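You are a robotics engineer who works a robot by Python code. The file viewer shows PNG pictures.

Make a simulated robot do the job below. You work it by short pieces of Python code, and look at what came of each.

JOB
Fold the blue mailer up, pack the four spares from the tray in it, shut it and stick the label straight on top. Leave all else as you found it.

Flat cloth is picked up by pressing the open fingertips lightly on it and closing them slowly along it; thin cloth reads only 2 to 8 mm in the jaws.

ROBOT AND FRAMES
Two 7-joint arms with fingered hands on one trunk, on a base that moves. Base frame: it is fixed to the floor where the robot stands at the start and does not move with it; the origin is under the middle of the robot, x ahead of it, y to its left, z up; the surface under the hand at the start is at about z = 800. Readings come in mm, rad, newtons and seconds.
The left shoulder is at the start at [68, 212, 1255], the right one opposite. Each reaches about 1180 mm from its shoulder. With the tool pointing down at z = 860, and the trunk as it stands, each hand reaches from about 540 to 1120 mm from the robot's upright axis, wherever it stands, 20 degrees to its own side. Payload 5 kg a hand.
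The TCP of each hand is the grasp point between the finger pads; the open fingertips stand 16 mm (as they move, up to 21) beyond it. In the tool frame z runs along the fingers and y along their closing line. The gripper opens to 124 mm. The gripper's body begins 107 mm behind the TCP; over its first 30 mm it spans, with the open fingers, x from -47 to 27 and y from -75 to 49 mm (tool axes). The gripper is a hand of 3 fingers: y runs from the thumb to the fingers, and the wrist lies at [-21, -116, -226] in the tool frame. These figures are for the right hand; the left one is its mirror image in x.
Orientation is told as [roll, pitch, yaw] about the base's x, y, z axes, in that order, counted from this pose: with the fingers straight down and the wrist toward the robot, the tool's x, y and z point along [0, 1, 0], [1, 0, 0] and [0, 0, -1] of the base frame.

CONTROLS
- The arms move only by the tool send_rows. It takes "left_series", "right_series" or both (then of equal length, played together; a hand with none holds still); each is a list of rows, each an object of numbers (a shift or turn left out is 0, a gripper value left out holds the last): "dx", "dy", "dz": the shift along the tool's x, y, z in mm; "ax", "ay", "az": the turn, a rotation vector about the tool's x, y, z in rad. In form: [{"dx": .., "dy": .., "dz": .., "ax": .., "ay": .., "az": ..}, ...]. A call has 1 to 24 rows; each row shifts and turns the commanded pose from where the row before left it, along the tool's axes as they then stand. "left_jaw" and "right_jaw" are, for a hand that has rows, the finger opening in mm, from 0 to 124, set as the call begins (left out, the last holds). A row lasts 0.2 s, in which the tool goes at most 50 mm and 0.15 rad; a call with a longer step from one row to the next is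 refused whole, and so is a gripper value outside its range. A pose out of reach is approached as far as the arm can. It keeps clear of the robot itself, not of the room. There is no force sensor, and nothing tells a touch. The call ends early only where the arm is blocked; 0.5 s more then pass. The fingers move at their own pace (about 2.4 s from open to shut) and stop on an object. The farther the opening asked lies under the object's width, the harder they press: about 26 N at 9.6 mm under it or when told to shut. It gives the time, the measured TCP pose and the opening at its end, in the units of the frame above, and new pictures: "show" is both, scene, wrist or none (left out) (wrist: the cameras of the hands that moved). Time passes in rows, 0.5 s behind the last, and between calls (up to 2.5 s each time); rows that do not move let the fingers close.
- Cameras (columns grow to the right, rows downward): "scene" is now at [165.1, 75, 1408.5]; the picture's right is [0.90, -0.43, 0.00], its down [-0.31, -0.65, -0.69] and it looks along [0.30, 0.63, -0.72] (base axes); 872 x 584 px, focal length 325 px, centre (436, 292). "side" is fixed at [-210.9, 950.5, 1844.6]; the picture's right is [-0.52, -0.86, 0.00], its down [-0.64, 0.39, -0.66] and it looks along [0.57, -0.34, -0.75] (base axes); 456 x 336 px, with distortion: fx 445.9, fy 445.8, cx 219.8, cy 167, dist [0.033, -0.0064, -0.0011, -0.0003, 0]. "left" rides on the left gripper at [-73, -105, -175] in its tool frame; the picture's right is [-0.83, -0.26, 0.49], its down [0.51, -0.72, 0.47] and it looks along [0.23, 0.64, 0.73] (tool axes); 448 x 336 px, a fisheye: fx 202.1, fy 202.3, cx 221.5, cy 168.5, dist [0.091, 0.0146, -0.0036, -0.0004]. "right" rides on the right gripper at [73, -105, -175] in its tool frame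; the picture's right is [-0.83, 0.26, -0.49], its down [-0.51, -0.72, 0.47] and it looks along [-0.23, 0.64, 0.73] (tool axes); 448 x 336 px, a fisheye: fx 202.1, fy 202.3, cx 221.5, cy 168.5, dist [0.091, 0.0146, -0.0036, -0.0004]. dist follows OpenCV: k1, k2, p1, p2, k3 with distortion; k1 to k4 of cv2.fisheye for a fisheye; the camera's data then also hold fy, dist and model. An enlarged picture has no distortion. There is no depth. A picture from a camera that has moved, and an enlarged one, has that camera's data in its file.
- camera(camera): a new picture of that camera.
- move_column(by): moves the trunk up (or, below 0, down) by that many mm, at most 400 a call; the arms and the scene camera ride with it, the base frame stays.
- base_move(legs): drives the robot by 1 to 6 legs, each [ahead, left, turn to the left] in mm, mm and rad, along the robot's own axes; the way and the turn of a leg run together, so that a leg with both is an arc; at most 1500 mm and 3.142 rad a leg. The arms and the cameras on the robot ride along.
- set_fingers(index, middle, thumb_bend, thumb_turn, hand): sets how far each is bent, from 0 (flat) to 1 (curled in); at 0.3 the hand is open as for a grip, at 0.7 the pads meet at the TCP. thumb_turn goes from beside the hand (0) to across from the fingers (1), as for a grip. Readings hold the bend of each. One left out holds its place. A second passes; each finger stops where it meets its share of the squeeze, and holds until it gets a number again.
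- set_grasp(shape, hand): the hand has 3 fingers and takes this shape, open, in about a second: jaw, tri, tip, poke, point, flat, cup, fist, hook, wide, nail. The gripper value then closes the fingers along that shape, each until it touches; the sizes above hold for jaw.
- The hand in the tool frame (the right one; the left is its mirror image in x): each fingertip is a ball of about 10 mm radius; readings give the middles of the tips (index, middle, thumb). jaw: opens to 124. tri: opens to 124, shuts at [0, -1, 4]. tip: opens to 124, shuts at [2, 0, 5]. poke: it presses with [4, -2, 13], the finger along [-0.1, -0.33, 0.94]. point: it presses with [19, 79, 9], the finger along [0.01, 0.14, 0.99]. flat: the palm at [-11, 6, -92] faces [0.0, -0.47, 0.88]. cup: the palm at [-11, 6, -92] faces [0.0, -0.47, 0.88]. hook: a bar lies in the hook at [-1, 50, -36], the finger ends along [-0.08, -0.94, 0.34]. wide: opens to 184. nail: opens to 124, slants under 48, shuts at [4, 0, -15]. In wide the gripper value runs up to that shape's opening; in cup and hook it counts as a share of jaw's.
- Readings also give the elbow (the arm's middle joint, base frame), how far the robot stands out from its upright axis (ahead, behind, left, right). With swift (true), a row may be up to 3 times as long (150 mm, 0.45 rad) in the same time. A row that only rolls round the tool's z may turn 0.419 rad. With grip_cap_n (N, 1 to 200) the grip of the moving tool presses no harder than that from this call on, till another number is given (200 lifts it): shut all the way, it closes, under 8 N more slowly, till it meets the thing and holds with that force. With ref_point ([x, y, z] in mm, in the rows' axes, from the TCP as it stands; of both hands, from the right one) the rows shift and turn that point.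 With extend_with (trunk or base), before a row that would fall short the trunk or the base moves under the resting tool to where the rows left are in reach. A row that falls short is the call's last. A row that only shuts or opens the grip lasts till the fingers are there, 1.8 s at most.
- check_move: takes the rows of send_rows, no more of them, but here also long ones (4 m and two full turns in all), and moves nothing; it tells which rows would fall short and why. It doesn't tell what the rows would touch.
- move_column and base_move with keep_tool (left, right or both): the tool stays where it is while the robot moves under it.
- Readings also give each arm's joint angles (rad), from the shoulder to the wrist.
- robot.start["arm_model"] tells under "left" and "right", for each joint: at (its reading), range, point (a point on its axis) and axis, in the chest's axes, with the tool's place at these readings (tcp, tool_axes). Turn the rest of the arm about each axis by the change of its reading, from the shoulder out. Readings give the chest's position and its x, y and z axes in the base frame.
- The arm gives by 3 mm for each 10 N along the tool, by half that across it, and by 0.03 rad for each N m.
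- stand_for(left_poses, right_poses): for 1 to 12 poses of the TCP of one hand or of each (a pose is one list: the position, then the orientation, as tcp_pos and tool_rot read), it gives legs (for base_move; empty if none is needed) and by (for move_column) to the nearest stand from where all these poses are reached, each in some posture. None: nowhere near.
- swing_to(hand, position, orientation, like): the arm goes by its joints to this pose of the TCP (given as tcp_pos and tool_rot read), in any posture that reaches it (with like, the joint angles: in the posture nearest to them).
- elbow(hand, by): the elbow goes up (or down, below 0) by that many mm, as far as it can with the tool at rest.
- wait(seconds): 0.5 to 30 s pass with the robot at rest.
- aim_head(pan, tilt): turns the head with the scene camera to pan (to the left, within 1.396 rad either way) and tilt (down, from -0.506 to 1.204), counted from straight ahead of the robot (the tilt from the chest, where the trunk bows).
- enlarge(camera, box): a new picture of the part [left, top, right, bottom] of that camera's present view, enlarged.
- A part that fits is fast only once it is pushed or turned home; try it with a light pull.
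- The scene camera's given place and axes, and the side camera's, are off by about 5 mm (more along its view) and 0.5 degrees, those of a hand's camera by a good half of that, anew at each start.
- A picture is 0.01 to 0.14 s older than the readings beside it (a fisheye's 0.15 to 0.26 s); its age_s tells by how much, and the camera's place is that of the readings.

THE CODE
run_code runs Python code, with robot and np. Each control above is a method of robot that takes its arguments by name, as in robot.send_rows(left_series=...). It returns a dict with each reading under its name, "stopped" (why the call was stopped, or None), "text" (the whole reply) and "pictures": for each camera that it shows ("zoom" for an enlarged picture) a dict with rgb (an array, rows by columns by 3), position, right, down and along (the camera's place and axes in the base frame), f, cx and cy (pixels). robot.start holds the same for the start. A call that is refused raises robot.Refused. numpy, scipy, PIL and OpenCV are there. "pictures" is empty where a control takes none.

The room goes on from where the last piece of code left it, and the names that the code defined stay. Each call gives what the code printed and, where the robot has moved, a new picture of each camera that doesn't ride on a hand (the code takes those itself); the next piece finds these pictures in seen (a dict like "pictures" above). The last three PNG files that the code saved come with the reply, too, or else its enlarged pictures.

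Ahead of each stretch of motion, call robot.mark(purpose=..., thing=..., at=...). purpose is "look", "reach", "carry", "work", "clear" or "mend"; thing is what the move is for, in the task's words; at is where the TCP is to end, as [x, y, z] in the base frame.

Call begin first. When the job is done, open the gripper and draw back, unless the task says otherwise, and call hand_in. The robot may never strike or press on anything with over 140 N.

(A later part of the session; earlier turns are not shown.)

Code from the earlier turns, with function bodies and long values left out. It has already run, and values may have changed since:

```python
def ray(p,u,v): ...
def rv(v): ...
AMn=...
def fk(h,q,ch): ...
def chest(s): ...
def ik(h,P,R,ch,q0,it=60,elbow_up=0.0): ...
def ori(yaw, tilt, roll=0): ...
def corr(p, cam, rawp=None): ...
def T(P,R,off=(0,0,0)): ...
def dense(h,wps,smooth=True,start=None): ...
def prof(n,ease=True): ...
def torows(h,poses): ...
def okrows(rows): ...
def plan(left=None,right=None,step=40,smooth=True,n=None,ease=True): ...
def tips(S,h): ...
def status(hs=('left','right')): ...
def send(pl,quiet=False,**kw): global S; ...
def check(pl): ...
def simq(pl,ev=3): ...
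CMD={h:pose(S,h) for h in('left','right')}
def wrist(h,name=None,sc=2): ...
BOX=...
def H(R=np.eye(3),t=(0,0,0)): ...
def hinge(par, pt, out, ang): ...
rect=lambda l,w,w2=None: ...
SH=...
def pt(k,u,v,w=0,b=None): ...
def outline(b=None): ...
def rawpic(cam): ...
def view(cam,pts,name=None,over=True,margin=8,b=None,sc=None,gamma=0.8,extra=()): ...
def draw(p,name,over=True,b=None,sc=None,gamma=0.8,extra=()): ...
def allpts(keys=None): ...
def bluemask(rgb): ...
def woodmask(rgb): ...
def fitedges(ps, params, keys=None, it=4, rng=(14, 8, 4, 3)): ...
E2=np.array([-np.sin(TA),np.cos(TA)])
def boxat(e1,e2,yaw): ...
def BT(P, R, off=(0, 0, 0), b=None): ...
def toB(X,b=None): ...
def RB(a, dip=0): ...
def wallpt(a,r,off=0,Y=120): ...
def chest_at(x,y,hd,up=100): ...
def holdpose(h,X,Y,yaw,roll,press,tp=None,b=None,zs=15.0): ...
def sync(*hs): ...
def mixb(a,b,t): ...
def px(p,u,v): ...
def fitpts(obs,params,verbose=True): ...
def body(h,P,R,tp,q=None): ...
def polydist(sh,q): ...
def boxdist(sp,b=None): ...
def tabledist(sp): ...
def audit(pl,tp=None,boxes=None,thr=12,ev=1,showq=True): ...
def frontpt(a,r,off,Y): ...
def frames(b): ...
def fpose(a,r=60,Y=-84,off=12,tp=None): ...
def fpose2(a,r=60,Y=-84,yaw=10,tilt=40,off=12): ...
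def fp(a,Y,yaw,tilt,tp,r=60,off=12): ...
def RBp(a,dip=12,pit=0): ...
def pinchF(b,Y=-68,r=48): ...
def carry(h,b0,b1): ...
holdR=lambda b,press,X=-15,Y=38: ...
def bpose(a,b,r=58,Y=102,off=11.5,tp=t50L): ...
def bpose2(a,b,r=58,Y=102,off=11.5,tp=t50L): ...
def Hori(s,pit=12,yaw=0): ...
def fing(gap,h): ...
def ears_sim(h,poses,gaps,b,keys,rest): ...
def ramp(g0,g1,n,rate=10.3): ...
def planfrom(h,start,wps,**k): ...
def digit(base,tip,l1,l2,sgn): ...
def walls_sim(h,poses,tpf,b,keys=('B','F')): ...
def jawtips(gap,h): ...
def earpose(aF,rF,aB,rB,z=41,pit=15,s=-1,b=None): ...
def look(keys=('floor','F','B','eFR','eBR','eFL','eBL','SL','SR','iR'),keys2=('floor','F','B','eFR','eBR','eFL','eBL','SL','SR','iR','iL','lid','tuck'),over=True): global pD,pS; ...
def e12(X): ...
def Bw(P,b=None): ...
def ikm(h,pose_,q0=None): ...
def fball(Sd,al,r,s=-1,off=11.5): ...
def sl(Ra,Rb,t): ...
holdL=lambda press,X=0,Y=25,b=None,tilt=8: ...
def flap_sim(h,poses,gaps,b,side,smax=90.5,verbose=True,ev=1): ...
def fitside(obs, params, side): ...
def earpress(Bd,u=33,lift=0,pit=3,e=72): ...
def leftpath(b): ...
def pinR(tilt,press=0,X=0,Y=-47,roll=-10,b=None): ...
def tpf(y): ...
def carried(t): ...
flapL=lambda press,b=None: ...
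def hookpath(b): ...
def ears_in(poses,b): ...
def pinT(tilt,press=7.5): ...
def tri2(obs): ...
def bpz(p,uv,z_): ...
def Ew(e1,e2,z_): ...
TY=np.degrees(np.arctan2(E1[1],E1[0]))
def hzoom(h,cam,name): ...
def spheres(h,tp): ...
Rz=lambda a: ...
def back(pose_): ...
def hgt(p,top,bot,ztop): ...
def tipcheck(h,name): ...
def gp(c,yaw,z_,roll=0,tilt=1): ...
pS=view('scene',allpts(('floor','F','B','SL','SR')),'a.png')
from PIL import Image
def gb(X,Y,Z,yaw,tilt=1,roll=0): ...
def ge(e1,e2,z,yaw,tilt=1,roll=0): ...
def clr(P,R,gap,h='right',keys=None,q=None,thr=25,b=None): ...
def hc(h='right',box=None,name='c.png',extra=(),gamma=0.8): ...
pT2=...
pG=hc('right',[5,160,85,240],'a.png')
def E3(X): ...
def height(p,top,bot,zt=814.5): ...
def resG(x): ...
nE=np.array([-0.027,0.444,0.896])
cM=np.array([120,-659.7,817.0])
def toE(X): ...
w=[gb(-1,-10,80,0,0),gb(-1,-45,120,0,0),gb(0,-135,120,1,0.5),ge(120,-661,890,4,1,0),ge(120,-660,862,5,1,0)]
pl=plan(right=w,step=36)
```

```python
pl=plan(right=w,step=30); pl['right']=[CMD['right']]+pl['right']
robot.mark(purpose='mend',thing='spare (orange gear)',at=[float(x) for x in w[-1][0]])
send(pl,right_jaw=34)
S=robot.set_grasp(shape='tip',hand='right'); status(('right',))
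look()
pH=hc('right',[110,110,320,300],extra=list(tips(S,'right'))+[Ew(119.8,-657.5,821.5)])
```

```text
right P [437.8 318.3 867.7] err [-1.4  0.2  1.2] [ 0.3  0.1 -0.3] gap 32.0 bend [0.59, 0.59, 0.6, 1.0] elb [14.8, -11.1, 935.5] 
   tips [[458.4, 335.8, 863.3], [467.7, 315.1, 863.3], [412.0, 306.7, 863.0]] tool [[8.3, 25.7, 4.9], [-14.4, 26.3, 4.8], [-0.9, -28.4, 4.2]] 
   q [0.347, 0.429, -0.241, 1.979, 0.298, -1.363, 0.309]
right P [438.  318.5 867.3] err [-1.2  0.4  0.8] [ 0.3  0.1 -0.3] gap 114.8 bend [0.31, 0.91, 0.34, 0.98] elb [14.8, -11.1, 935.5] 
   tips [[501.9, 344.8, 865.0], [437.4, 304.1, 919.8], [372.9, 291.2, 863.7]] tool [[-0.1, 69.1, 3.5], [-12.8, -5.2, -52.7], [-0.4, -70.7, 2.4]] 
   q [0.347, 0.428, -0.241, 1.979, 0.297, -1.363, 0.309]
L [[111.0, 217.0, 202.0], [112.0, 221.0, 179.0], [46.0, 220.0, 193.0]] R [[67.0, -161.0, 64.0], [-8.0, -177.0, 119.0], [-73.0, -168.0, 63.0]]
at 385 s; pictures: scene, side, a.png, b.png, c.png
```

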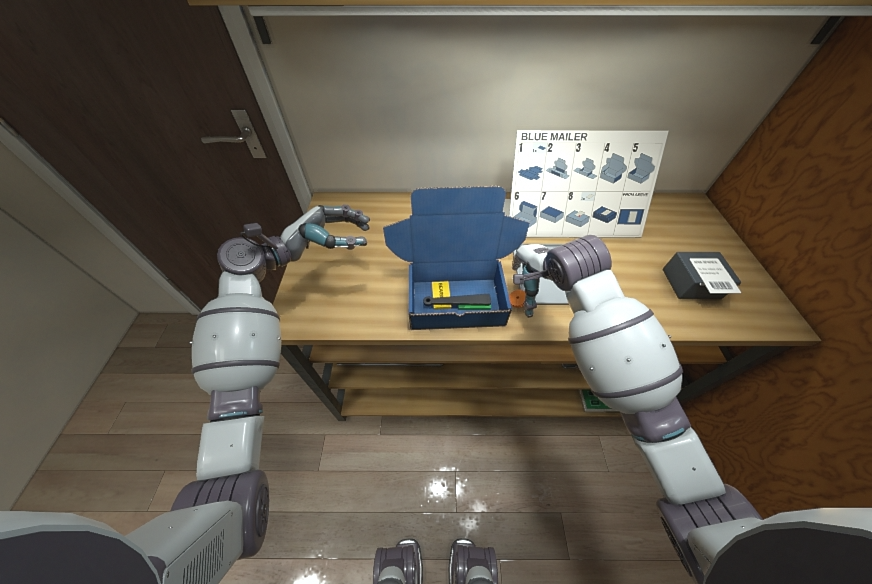

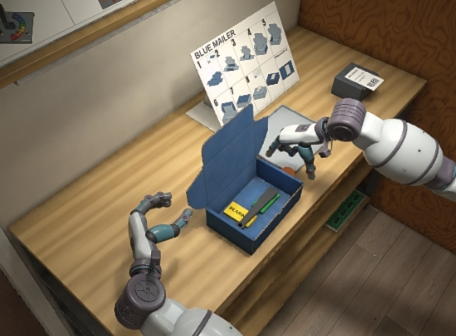

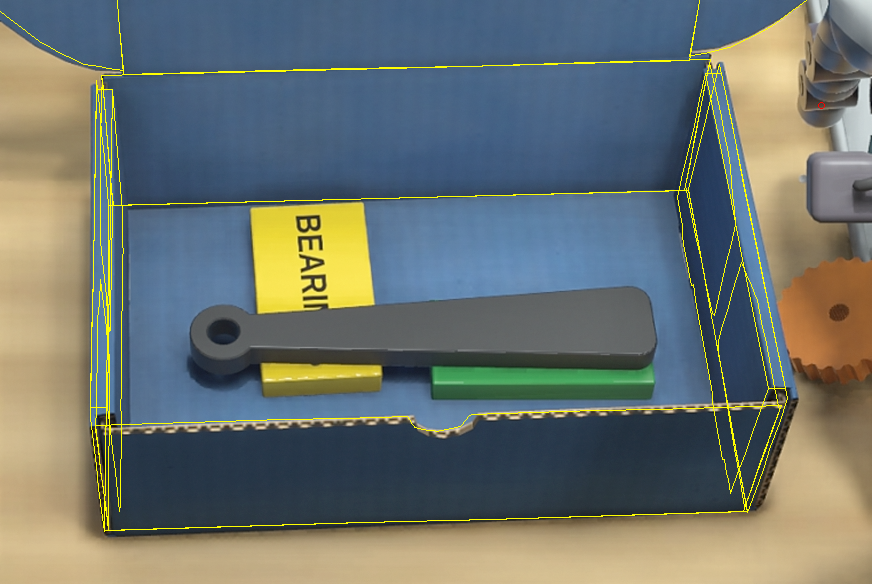

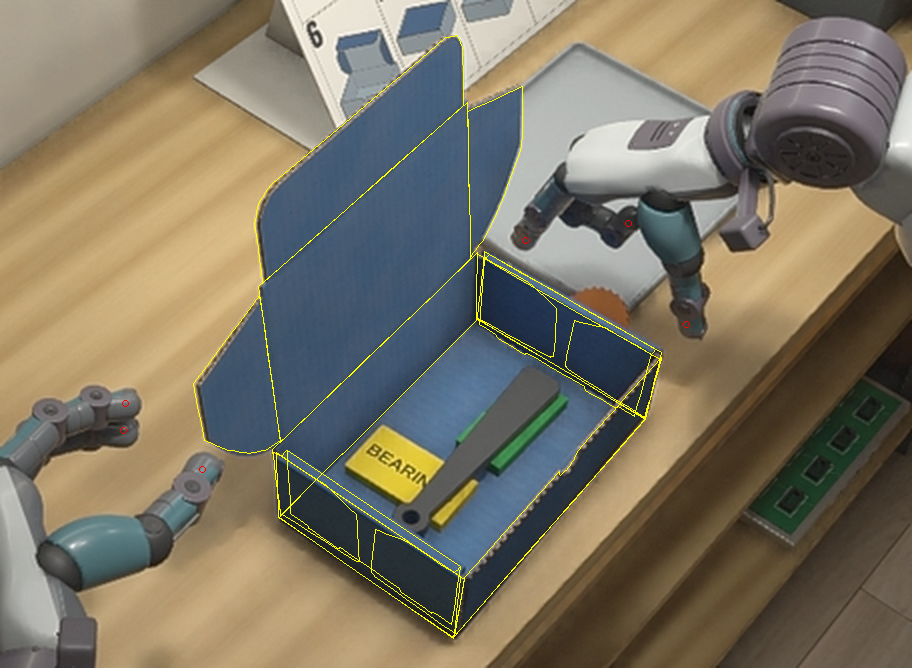

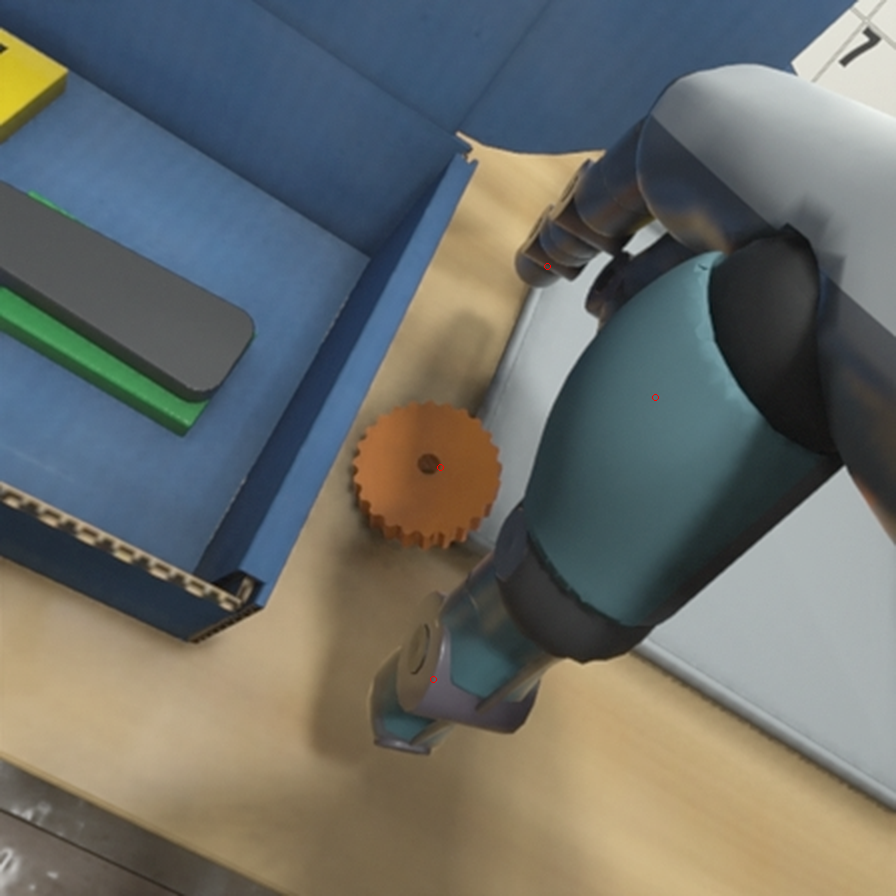

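```python
for obs in([(pH,(428,463)),(pG,(429,376))],[(pH,(428,463)),(pS,(840,312))],[(pH,(428,463)),(pG,(429,376)),(pS,(840,312)),(pT2,(385,497))]):
    X,r=tri2(obs); print(E3(X),round(r,1))
print([E3(bpz(pH,(428,463),z_)) for z_ in(819,822,825)])
print('rim',E3(bpz(pH,(484,412),812)),E3(bpz(pH,(523,315),812)))
print(toE(tips(S,'right')).round(1))
print('lever',[toB(bpz(pS,uv,825)).round(1) for uv in((190,333),(222,330),(632,287),(655,320),(640,353))])
```

```text
[ 120.4 -654.   817.7] 0.3
[ 116.  -653.7  826.9] 2.4
[ 118.8 -656.3  824.4] 4.2
[array([ 120.1, -653.5,  819. ]), array([ 118.5, -652.6,  822. ]), array([ 116.9, -651.8,  825. ])]
rim [ 155.3 -668.2  812. ] [ 209.4 -668.3  812. ]
[[ 187.7 -651.7  865. ]
 [ 113.7 -670.8  919.8]
 [  48.4 -663.4  863.7]]
lever [array([-4.7, 86.7, 24.5]), array([-3.7, 74.4, 24.5]), array([ 11.4, -85.1,  24.5]), array([ -4.6, -91.9,  24.5]), array([-19.8, -84.2,  24.5])]
at 385 s; pictures: none, as the robot has not moved
```

```python
TO=np.array([0.5,0,4.3])
w=[T(Ew(120.6,-658,814.2),ori(TY+5,0,0),TO)]
pl=plan(right=w,n=5)
robot.mark(purpose='mend',thing='spare (orange gear)',at=[float(x) for x in w[-1][0]])
ok=send(pl,right_jaw=68)
print(toE(tips(S,'right')).round(1))
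pH=hc('right',[140,130,300,280],'b.png',extra=tips(S,'right'))
pT=view('scene',[Ew(90,-620,806),Ew(170,-700,806)],'a.png',over=False,margin=12,extra=tips(S,'right'))
```

```text
right P [439.5 317.7 819. ] err [-0.7 -0.2  0.5] [-0.3  0.1 -0.3] gap 68.7 bend [0.48, 0.93, 0.47, 1.0] elb [3.0, -7.3, 929.0] 
   tips [[479.0, 334.1, 813.8], [441.1, 305.5, 876.2], [398.3, 300.3, 815.7]] tool [[0.1, 42.8, 5.1], [-12.1, -3.4, -57.1], [-0.3, -44.7, 3.4]] 
   q [0.323, 0.415, -0.26, 1.899, 0.274, -1.285, 0.297]
[[ 162.6 -654.9  813.8]
 [ 117.7 -670.6  876.2]
 [  75.4 -662.4  815.7]]
at 387 s; pictures: scene, side, b.png, a.png
```

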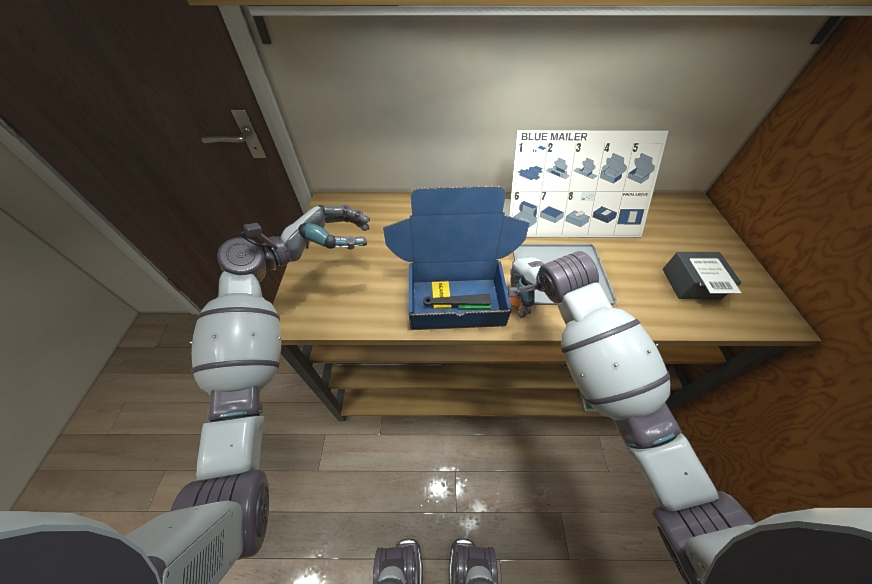

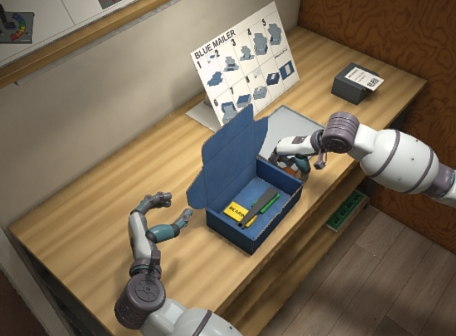

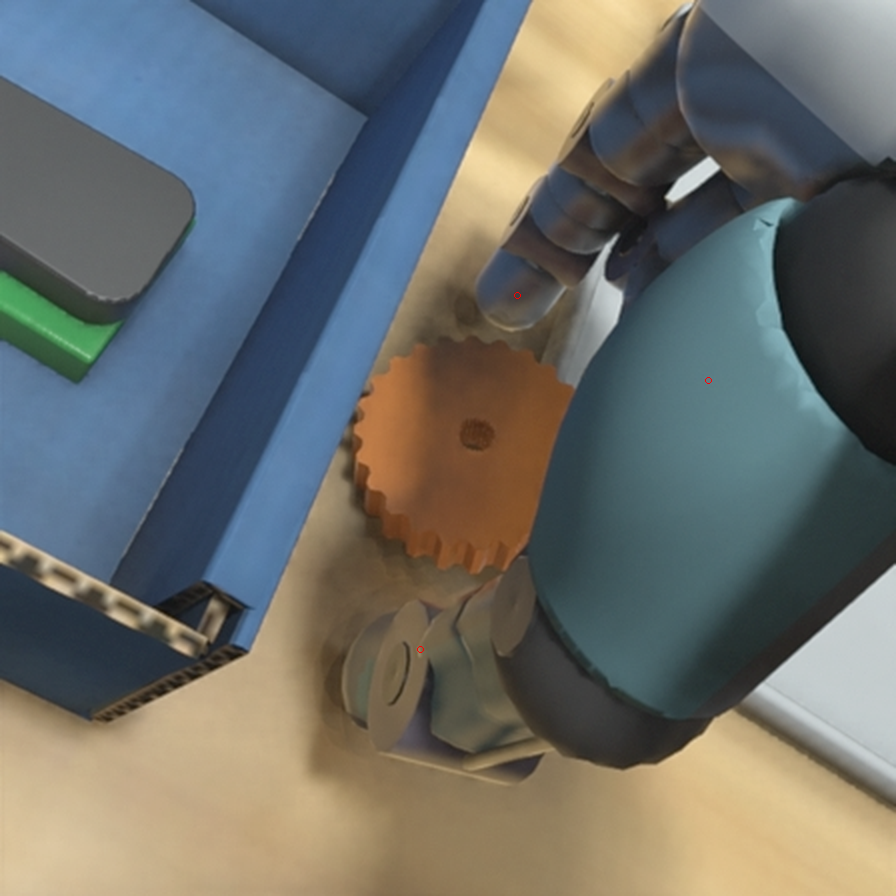

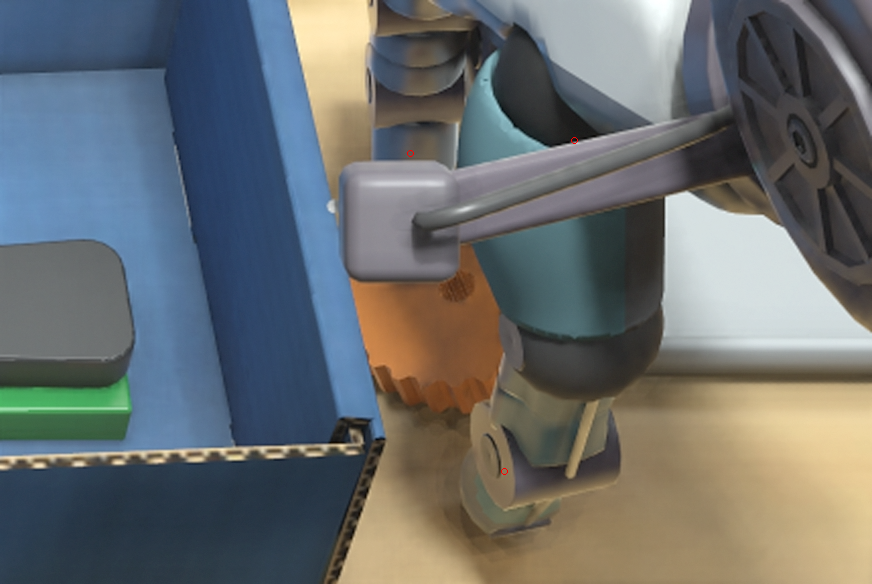

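```python
send({'right':[CMD['right']]},right_jaw=30,grip_cap_n=10)
print(toE(tips(S,'right')).round(1))
pH=hc('right',[140,130,300,280],'b.png',extra=tips(S,'right'))
g0=S['right_finger_gap']
if 41<g0<54:
    P0,Rr=CMD['right']
    pl=plan(right=[(P0+np.array([0,0,28.])-3*np.r_[E2,0],Rr)],n=3); send(pl)
pH=hc('right',[140,130,300,280],'c.png',extra=tips(S,'right'))
pT=view('scene',[Ew(90,-620,826),Ew(170,-700,826)],'a.png',over=False,margin=12,extra=tips(S,'right'))
```

```text
right P [439.4 317.6 819.1] err [-0.8 -0.3  0.6] [-0.3  0.1 -0.3] gap 43.2 bend [0.57, 0.97, 0.55, 1.0] elb [1.2, -4.6, 934.8] 
   tips [[465.7, 329.1, 813.7], [439.3, 304.2, 883.4], [408.8, 305.4, 815.6]] tool [[0.6, 28.7, 5.3], [-12.6, -5.4, -64.2], [0.4, -32.9, 3.6]] 
   q [0.323, 0.415, -0.26, 1.899, 0.272, -1.285, 0.297]
[[ 148.4 -655.6  813.7]
 [ 115.6 -671.3  883.4]
 [  87.  -660.8  815.6]]
right P [440.9 314.1 847.3] err [-0.2 -0.9  0.8] [-0.3  0.1 -0.3] gap 43.2 bend [0.57, 1.0, 0.55, 1.0] elb [9.5, -10.5, 935.6] 
   tips [[467.2, 325.6, 841.9], [443.1, 301.5, 918.3], [410.3, 301.9, 843.8]] tool [[0.6, 28.7, 5.3], [-12.8, -3.0, -70.9], [0.4, -32.9, 3.6]] 
   q [0.342, 0.428, -0.248, 1.939, 0.293, -1.339, 0.298]
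at 390 s; pictures: scene, side, b.png, c.png, a.png
```

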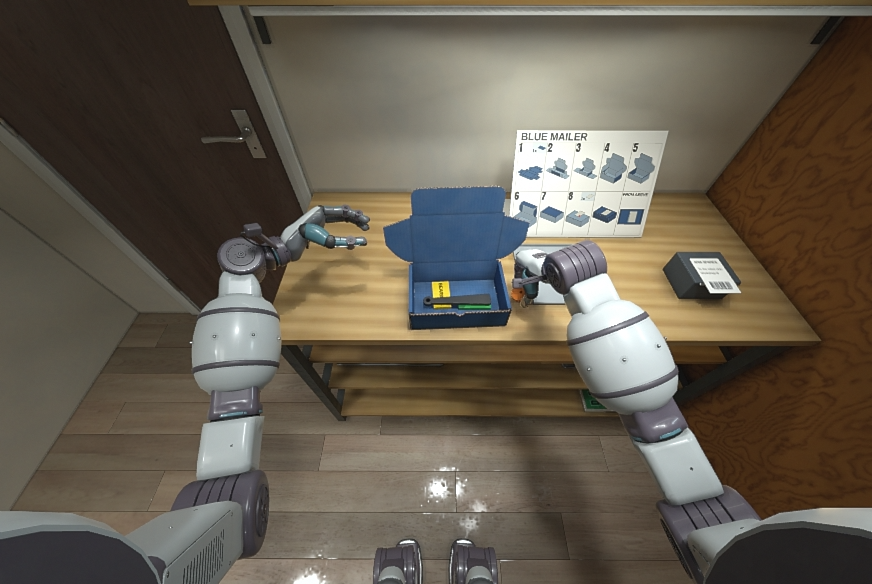

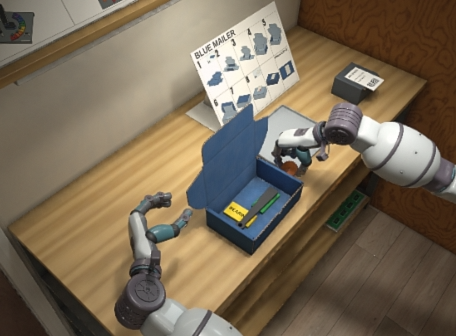

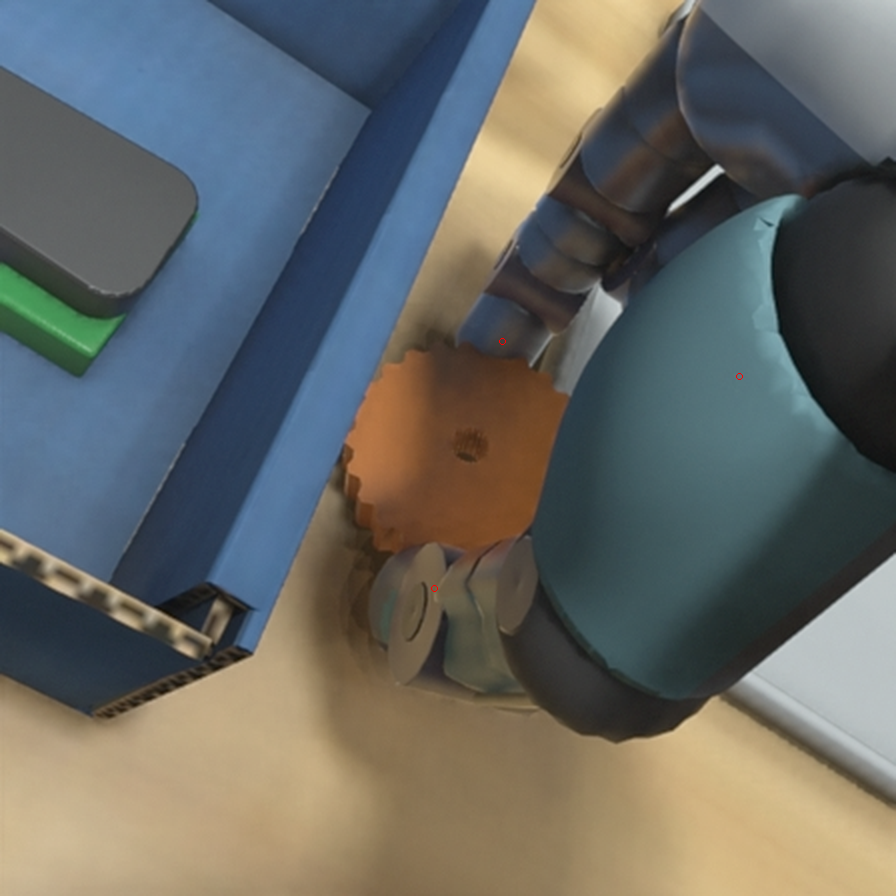

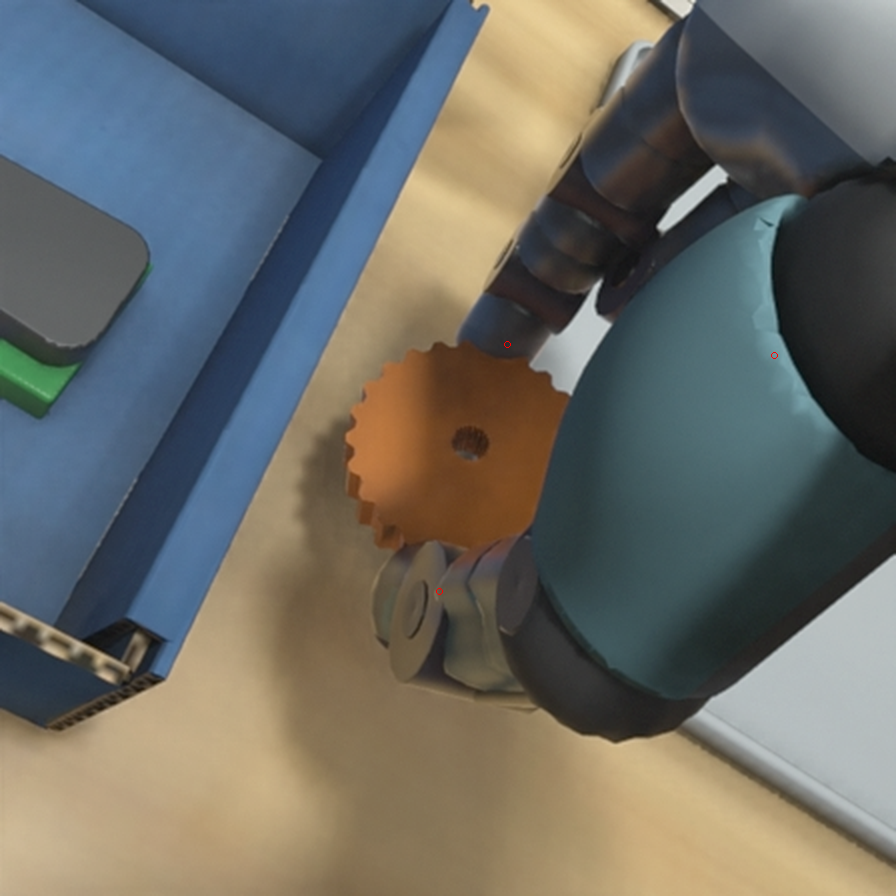

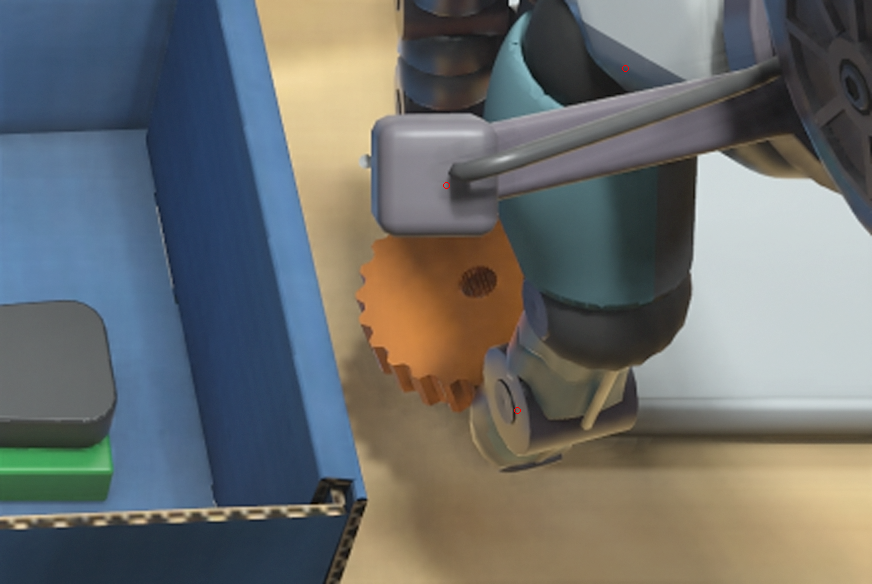

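```python
def tb(X,Y,Z,yaw,tilt=0,roll=0): return BT([X,Y,Z],ori(yaw,tilt,roll),TO)
P0,Rr=CMD['right']; c0=toB(P0+Rr@TO); print(c0)
w=[tb(-2,-172,95,12),tb(5,-135,122,36,0,-2),tb(25,-60,120,72,0,-6),tb(42,-33,85,89,0,-7),tb(44,-34,45,90,0,-7),tb(44,-34,15.2,90,0,-7)]
pl=plan(right=w,step=28)
tpt=np.array([[0.6,33,5.3],[-14,20,-20],[0.4,-36,3.6]])
audit(pl,tp={'right':tpt},thr=18); print(len(pl['right']))
for P,R in pl['right']:
    d=boxdist(np.array([[*(P+R@TO),26,0]])); k=min(d,key=lambda k:d[k][0]); print(k,round(d[k][0]),end='; ')
```

```text
[  -0.35 -167.95   41.7 ]
0 r dR 15 middle
1 r dR 5 middle
2 r dR 5 middle
3 r dR 6 middle
4 r dR 6 middle
5 r lid 7 middle; r dR 7 middle
6 r lid 8 middle; r dR 11 middle
7 r lid 9 middle
8 r lid 11 middle
9 r lid 13 middle
10 r lid 16 middle
15 r lid 18 wrist; r tuck 16 wrist
16 r B 15 middle; r lid 11 wrist; r tuck 14 wrist; r dR 12 wrist
17 r table 13 index; r floor 11 index; r B 14 middle; r eBR 17 thumb; r tR 13 thumb; r iR 13 thumb; r lid 8 wrist; r tuck 12 wrist; r dR 9 wrist
18 r table 4 index; r floor 1 index; r B 13 middle; r eBR 15 thumb; r SR 17 thumb; r tR 11 thumb; r iR 11 thumb; r lid 8 wrist; r tuck 13 wrist; r dR 8 wrist
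right q end [ 0.73  0.44 -0.59  1.5   1.17 -1.35 -1.16] min margin 0.52 j 4 elb [ 152.   40. 1002.]
19
SR 22; tR 24; tR 28; tR 27; tR 24; SR 21; SR 18; tR 17; tR 17; tR 21; tR 27; tR 35; lid 33; lid 26; lid 18; lid 13; B 9; floor -4; floor -13;
at 390 s; pictures: none, as the robot has not moved
```

```python
w=[tb(-12,-174,95,14),tb(-6,-135,122,38,0,-3),tb(18,-60,120,73,0,-8),tb(40,-32,85,89,0,-10),tb(43,-33,45,90,0,-10),tb(43,-33,15.2,90,0,-10)]
pl=plan(right=w,step=28)
audit(pl,tp={'right':tpt},thr=14); print(len(pl['right']))
robot.mark(purpose='carry',thing='spare (orange gear)',at=[float(x) for x in w[-1][0]])
send(pl)
look()
pH=hc('right',[110,110,320,300])
```

```text
1 r dR 12 middle
17 r table 13 index; r floor 11 index; r tR 14 thumb; r iR 14 thumb
18 r table 4 index; r floor 1 index; r tR 12 thumb; r iR 12 thumb
right q end [ 0.71  0.46 -0.6   1.54  1.15 -1.3  -1.17] min margin 0.5 j 4 elb [ 146.   31. 1000.]
19
right P [435.3 457.1 820.9] err [-0.2  0.   0.9] [-0.   0.4 -0.2] gap 43.0 bend [0.57, 1.0, 0.55, 1.0] elb [147.8, 27.2, 1001.0] 
   tips [[425.9, 484.2, 815.6], [437.1, 454.4, 892.9], [445.7, 426.0, 817.6]] tool [[0.6, 28.7, 5.3], [-12.8, -3.0, -70.9], [1.2, -32.8, 3.1]] 
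   q [0.709, 0.459, -0.606, 1.532, 1.166, -1.3, -1.166]
L [[112.0, 219.0, 204.0], [112.0, 223.0, 181.0], [47.0, 222.0, 196.0]] R [[43.0, -4.0, 15.0], [43.0, -36.0, 92.0], [42.0, -66.0, 17.0]]
at 394 s; pictures: scene, side, a.png, b.png, c.png
```

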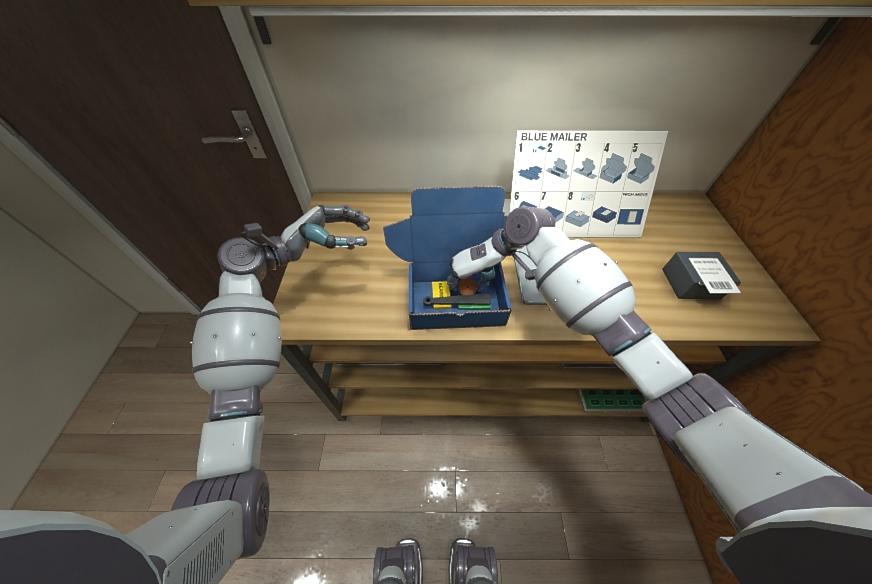

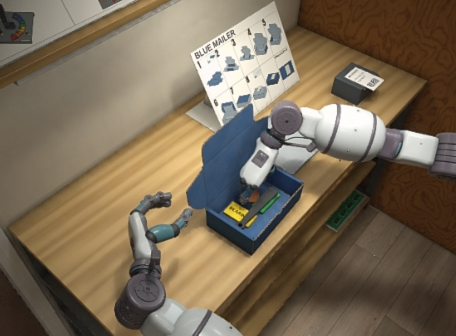

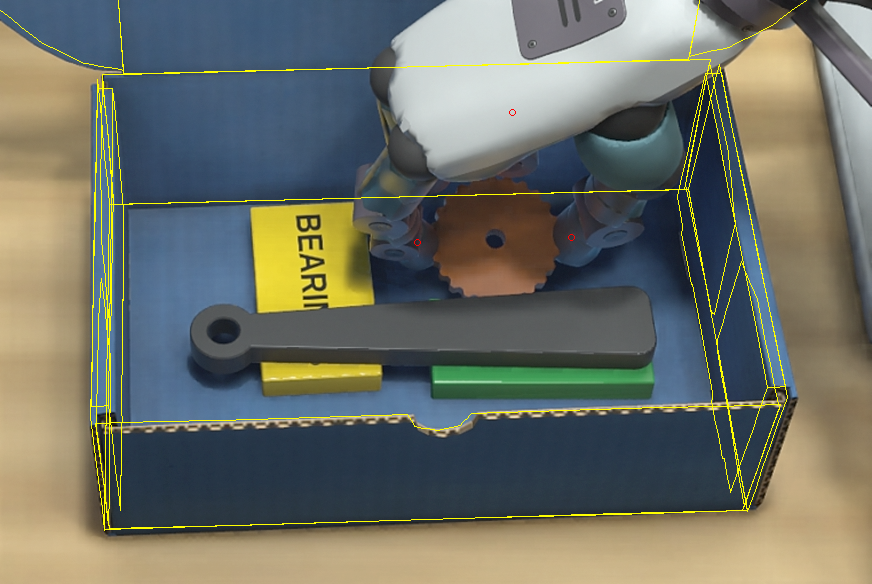

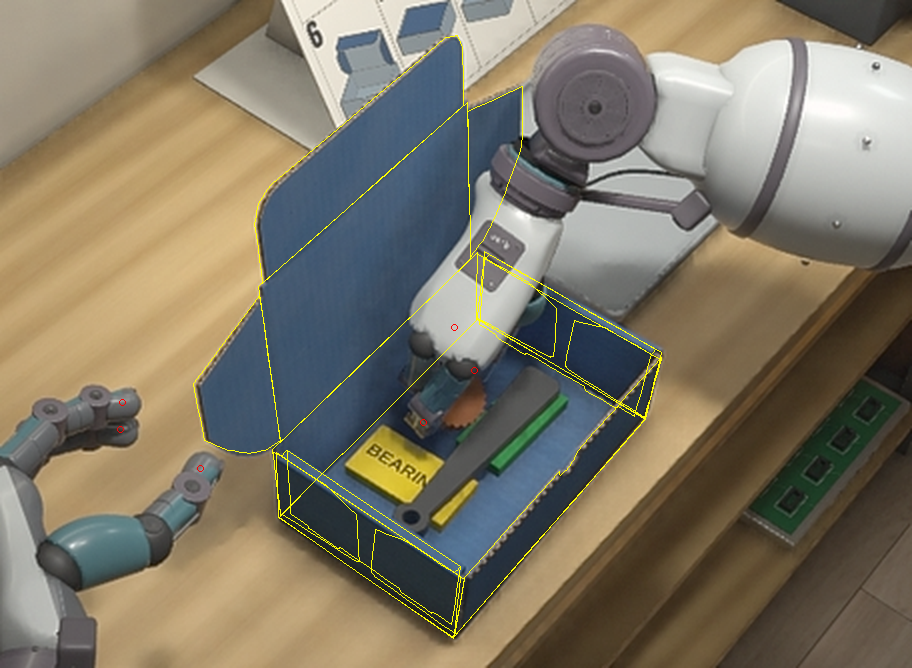

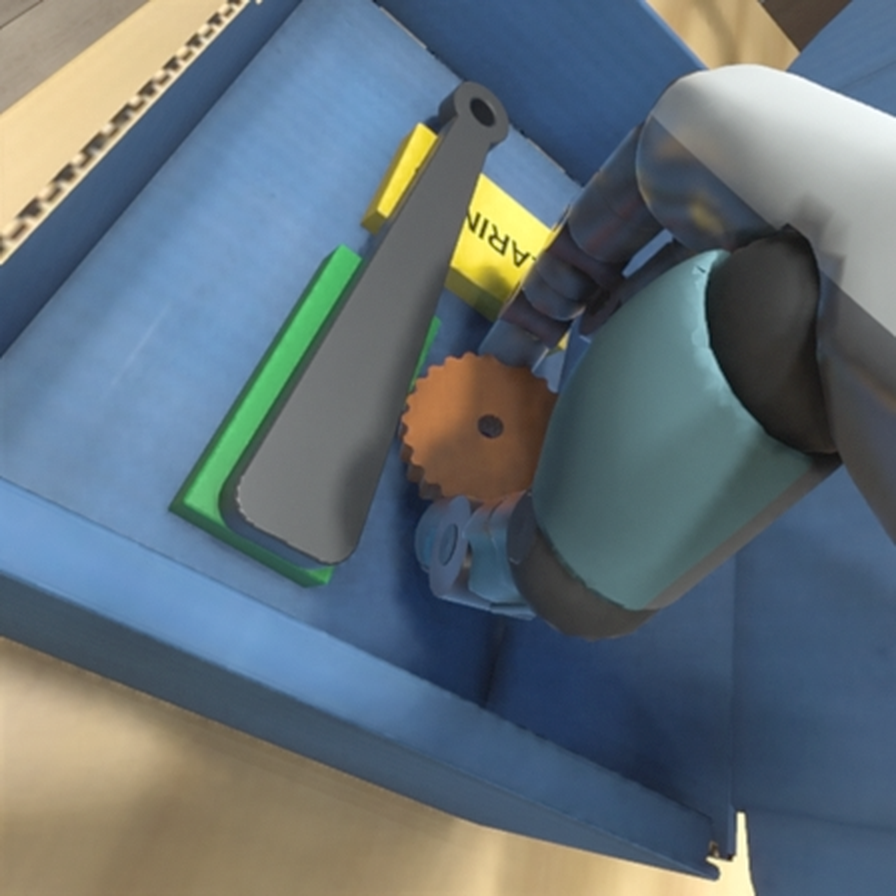

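```python
for k in('lid','tuck','dL','dR','B','F'):
    M=frames(BOX)[k]; Rz=rv([0,0,np.radians(BOX['yaw'])]); print(k,'o',toB(M[:3,3]).round(1),'axes',(Rz.T@M[:3,:3]).T.round(2).tolist(),np.array(SH[k]).round().tolist())
print(AMn['right']['rg'],AMn['left']['rg'])
```

```text
lid o [82.4  0.  75.8] axes [[0.09, 0.0, 1.0], [-0.0, 1.0, 0.0], [-1.0, 0.0, 0.09]] [[0, -110], [150, -110], [150, 110], [0, 110]]
tuck o [ 96.5   0.  225.1] axes [[0.09, 0.0, 1.0], [-0.0, 1.0, 0.0], [-1.0, 0.0, 0.09]] [[0, -106], [50, -106], [63, -101], [69, -88], [69, 88], [63, 101], [50, 106], [0, 106]]
dL o [ 82.4 110.   75.8] axes [[-0.0, 1.0, 0.0], [-0.09, -0.0, -1.0], [-1.0, 0.0, 0.09]] [[0, -2], [15, -6], [30, -17], [48, -38], [66, -65], [66, -120], [0, -142]]
dR o [  82.4 -110.    75.8] axes [[0.0, -1.0, 0.0], [0.09, 0.0, 1.0], [-1.0, 0.0, 0.09]] [[0, 2], [15, 6], [30, 17], [48, 38], [66, 65], [66, 120], [0, 142]]
B o [77.   0.   1.5] axes [[0.07, 0.0, 1.0], [-0.0, 1.0, 0.0], [-1.0, 0.0, 0.07]] [[0.0, -118.0], [74.0, -118.0], [74.0, 118.0], [0.0, 118.0]]
F o [-77.   -0.    1.5] axes [[-0.04, 0.0, 1.0], [0.0, -1.0, 0.0], [1.0, 0.0, 0.04]] [[0.0, -118.0], [76.0, -118.0], [76.0, -11.0], [68.0, -8.0], [65.0, 0.0], [68.0, 8.0], [76.0, 11.0], [76.0, 118.0], [0.0, 118.0]]
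[[-1.15  2.97]
 [-0.4   2.57]
 [-2.57  2.57]
 [ 0.03  2.51]
 [-2.86  2.86]
 [-2.01  2.01]
 [-3.    3.  ]] [[-1.15  2.97]
 [-0.4   2.57]
 [-2.57  2.57]
 [ 0.03  2.51]
 [-2.86  2.86]
 [-2.01  2.01]
 [-3.    3.  ]]
at 394 s; pictures: none, as the robot has not moved
```

```python
pa=corr(rawpic('scene'),'scene'); pa['sc']=1
pb=corr(rawpic('side'),'side'); pb['sc']=2
# planes through each camera and the shelf's front edge
def plane(p,u1,u2):
    o,d1=ray(p,*px(p,*u1)); _,d2=ray(p,*px(p,*u2)); return o,d1,d2
for nm,(ua,ub),(va,vb) in(('front edge',((200,6),(860,8)),((0,157),(340,2))),):
    o,d1,d2=plane(pa,ua,ub); o2,e1_,e2_=plane(pb,va,vb)
    n1=np.cross(d1,d2)
    for d in(e1_,e2_):
        X=o2+d*((o-o2)@n1)/(d@n1); print(nm,E3(X))
print(E3(pa['position']),E3(pb['position']))
Image.fromarray(robot.enlarge(camera='scene',box=[170,0,330,107])['pictures']['zoom']['rgb']).save('a.png')
Image.fromarray(robot.enlarge(camera='side',box=[0,0,180,132])['pictures']['zoom']['rgb']).resize((912,672)).save('b.png')
```

```text
front edge [ 410.3  -87.8 1355.3]
front edge [ 373.2 -472.  1362.5]
[-387.4 -441.7 1524.7] [-307.7  142.4 1847. ]
at 394 s; pictures: a.png, b.png
```

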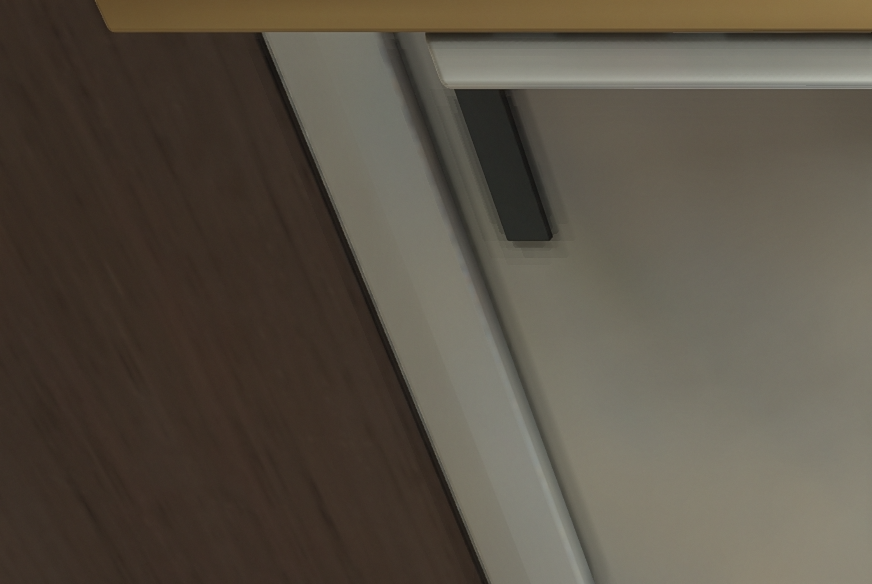

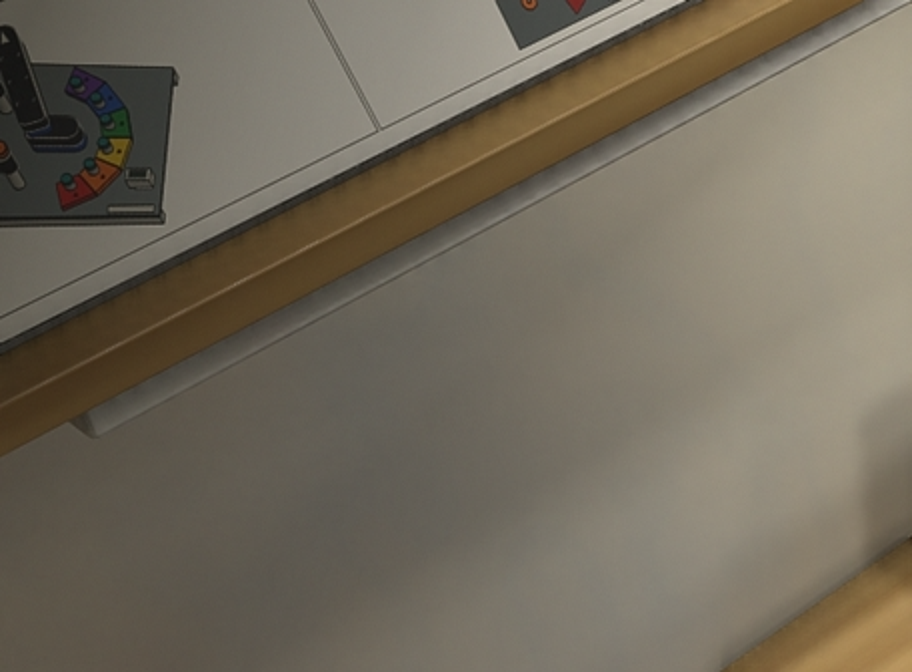

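```python
RzB=lambda b=None: rv([0,0,np.radians((b or BOX)['yaw'])])
def lidlean(b=None): b=b or BOX; return 90-b['B']-b['lid']      # degrees back from the vertical
def Ry(d): return rv([0,np.radians(d),0])
ch=chest(S)
RLa=Ry(lidlean())@Hori(1,12,0)
LA=T(pt('lid',117,95),RzB()@RLa,(0,0,4.5))
print(toB(LA[0]),clr(*LA,40,'left',thr=14))
IO=np.array([0.6,36,5.2]); tpt=np.array([[0.6,36,5.2],[-13,22,-22],[0.6,-36.5,3.3]])
def tuckpose(th,R,d=52,Y=55,gapn=11.5):
    b=dict(BOX); b['tuck']=th; return T(pt('tuck',d,Y,-gapn,b),RzB()@R,IO),b
Ra=ori(90,0,-10); RHr=Hori(-1,12,0)
for t in(0.15,0.3,0.45):
    R=sl(Ra,RHr,t); print(t,'y',R[:,1].round(2),'z',R[:,2].round(2)); q=np.array(S['right_joint angles'])
    for th in(0,30,60,90,122):
        (P,Rw),b=tuckpose(th,R); q,e=ik('right',P,Rw,ch,q,80); B=body('right',P,Rw,tpt,q)
        B2=B[~np.isin(np.arange(len(B)),[8,9])]
        d=boxdist(B2,b); wr=fk('right',q,ch)[2][5]
        BL=body('left',*LA,jawtips(3,'left')); D=(np.linalg.norm(B[:,None,:3]-BL[None,:,:3],axis=2)-B[:,None,3]-BL[None,:,3]).min()
        print('  ',th,{k:(round(v[0]),v[1]) for k,v in d.items() if v[0]<15},q.round(2),round(e,1),'wr',E3(wr).round(),'L',round(D))
```

```text
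[ 93.49  99.4  193.22] ({}, array([ 0.42,  0.12,  0.  ,  1.68,  1.18, -1.04,  0.52]), np.float64(0.0))
0.15 y [0.2  0.97 0.16] z [ 0.01  0.16 -0.99]
   0 {'tuck': (-10, 'thumb')} [ 1.01  0.35 -0.49  1.51  1.3  -1.54 -0.73] 0.0 wr [ 221. -622. 1280.] L 66
   30 {'tuck': (-11, 'thumb')} [ 0.97  0.38 -0.49  1.6   1.31 -1.54 -0.68] 0.0 wr [ 194. -623. 1281.] L 69
   60 {'tuck': (-9, 'thumb')} [ 0.92  0.4  -0.48  1.68  1.3  -1.53 -0.66] 0.0 wr [ 169. -624. 1268.] L 64
   90 {'tuck': (-12, 'thumb')} [ 0.87  0.41 -0.48  1.71  1.29 -1.51 -0.67] 0.0 wr [ 154. -625. 1245.] L 52
   122 {'tuck': (-3, 'thumb')} [ 0.83  0.41 -0.49  1.7   1.28 -1.48 -0.7 ] 0.0 wr [ 153. -625. 1216.] L 37
0.3 y [0.41 0.87 0.27] z [-0.11  0.34 -0.93]
   0 {'tuck': (1, 'index')} [ 0.94  0.35 -0.41  1.51  1.37 -1.47 -0.54] 0.0 wr [ 218. -653. 1246.] L 66
   30 {'tuck': (-2, 'thumb')} [ 0.89  0.37 -0.4   1.6   1.37 -1.47 -0.49] 0.0 wr [ 191. -654. 1247.] L 69
   60 {'tuck': (-4, 'thumb')} [ 0.84  0.39 -0.4   1.67  1.36 -1.46 -0.47] 0.0 wr [ 166. -655. 1234.] L 64
   90 {'tuck': (-1, 'thumb')} [ 0.79  0.4  -0.4   1.7   1.35 -1.44 -0.49] 0.0 wr [ 151. -656. 1211.] L 52
   122 {'tuck': (7, 'thumb')} [ 0.75  0.4  -0.4   1.68  1.34 -1.41 -0.53] 0.0 wr [ 150. -656. 1182.] L 37
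0.45 y [0.61 0.73 0.32] z [-0.19  0.53 -0.83]
   0 {'tuck': (4, 'index')} [ 0.85  0.34 -0.34  1.53  1.41 -1.38 -0.33] 0.0 wr [ 203. -676. 1208.] L 66
   30 {'tuck': (9, 'thumb')} [ 0.8   0.36 -0.33  1.62  1.41 -1.38 -0.29] 0.0 wr [ 176. -678. 1210.] L 69
   60 {'tuck': (9, 'thumb')} [ 0.74  0.38 -0.32  1.69  1.4  -1.37 -0.27] 0.0 wr [ 151. -678. 1197.] L 64
   90 {'tuck': (12, 'thumb')} [ 0.69  0.39 -0.32  1.71  1.4  -1.35 -0.29] 0.0 wr [ 136. -679. 1174.] L 52
   122 {'tuck': (8, 'middle')} [ 0.66  0.38 -0.32  1.69  1.39 -1.33 -0.34] 0.0 wr [ 135. -679. 1145.] L 37
at 394 s; pictures: none, as the robot has not moved
```

```python
Rt=ori(0,5,20)
def ib(X,Y,Z,R): return BT([X,Y,Z],R,IO)
P0,Rr=CMD['right']; c0=toB(P0+Rr@IO); print(c0)
w=[ib(40,c0[1]+1,70,ori(90,0,-10)),ib(25,8,135,ori(75,0,-5)),ib(22,25,215,ori(40,2,6)),ib(55,42,296,ori(10,4,16)),ib(97,52,320,Rt),ib(119,55,302,Rt),tuckpose(0,Rt,gapn=15)[0]]
pr=plan(right=w,step=38)['right']; pr=[CMD['right']]+pr; n=len(pr)
wl=[T(pt('lid',117,185),RzB()@RLa,(0,0,4.5)),LA]
pL=plan(left=wl,n=8)['left']; pL=[CMD['left']]*(n-8)+pL
pl={'right':pr,'left':pL}; print(n)
audit(pl,tp={'right':tpt},thr=14); check(pl)
for P,R in pr: print(toB(P+R@IO).round(),end=' ')
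q=simq({'right':pr},0)['right'][-1]
for th in(0,30,60,90,122):
    (P,Rw),b=tuckpose(th,Rt); q,e=ik('right',P,Rw,ch,q,80); B=body('right',P,Rw,tpt,q)
    B2=B[~np.isin(np.arange(len(B)),[8,9])]
    d=boxdist(B2,b); wr=fk('right',q,ch)[2][5]
    BL=body('left',*LA,jawtips(3,'left')); D=(np.linalg.norm(B[:,None,:3]-BL[None,:,:3],axis=2)-B[:,None,3]-BL[None,:,3]).min()
    print('\n  ',th,{k:(round(v[0]),v[1]) for k,v in d.items() if v[0]<15},q.round(2),round(e,1),'wr',E3(wr).round(),'L',round(D),'Ltuck',np.round(boxdist(BL,b)['tuck'][0]),end='')
```

```text
[43.06  3.   14.3 ]
18
0 r table 4 index; r floor 2 index; r tR 12 thumb; r iR 12 thumb
15 r tuck 10 index
16 r tuck 3 middle
17 r tuck -8 middle
right q end [ 0.75  0.21 -0.43  1.96  0.36 -1.57  0.7 ] min margin 0.33 j 6 elb [147. 144. 986.]
left q end [ 0.42  0.11  0.01  1.68  1.18 -1.04  0.52] min margin 0.51 j 2 elb [-151.  640.  913.]
18 rows: every row is in reach
left fingertips at the last pose, as now bent (base frame): [[470.0, 604.0, 998.0], [467.0, 608.0, 974.0], [409.0, 584.0, 996.0]]
right fingertips at the last pose, as now bent (base frame): [[468.0, 563.0, 1076.0], [444.0, 514.0, 1140.0], [409.0, 543.0, 1073.0]]
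[43.  3. 14.] [43.  3. 31.] [41.  4. 63.] [36.  5. 99.] [ 26.   8. 129.] [ 22.  10. 151.] [ 20.  14. 169.] [ 18.  18. 184.] [ 19.  22. 199.] [ 22.  25. 215.] [ 28.  27. 234.] [ 35.  31. 254.] [ 43.  35. 274.] [ 53.  41. 293.] [ 76.  48. 313.] [111.  54. 313.] [119.  55. 289.] [116.  55. 275.] 
   0 {'tuck': (-5, 'middle')} [ 0.74  0.21 -0.43  1.97  0.36 -1.57  0.71] 0.0 wr [  58. -535. 1272.] L 66 Ltuck 15.0
   30 {'tuck': (-2, 'middle')} [ 0.71  0.23 -0.43  2.04  0.35 -1.6   0.73] 0.0 wr [  30. -536. 1274.] L 69 Ltuck 15.0
   60 {'tuck': (8, 'middle')} [ 0.66  0.24 -0.44  2.1   0.34 -1.61  0.74] 0.0 wr [   6. -537. 1261.] L 64 Ltuck 15.0
   90 {} [ 0.6   0.25 -0.45  2.12  0.32 -1.57  0.74] 0.0 wr [  -9. -537. 1238.] L 52 Ltuck 15.0
   122 {} [ 0.56  0.26 -0.46  2.1   0.3  -1.51  0.74] 0.0 wr [ -10. -537. 1209.] L 37 Ltuck 4.0
at 394 s; pictures: scene, side
```

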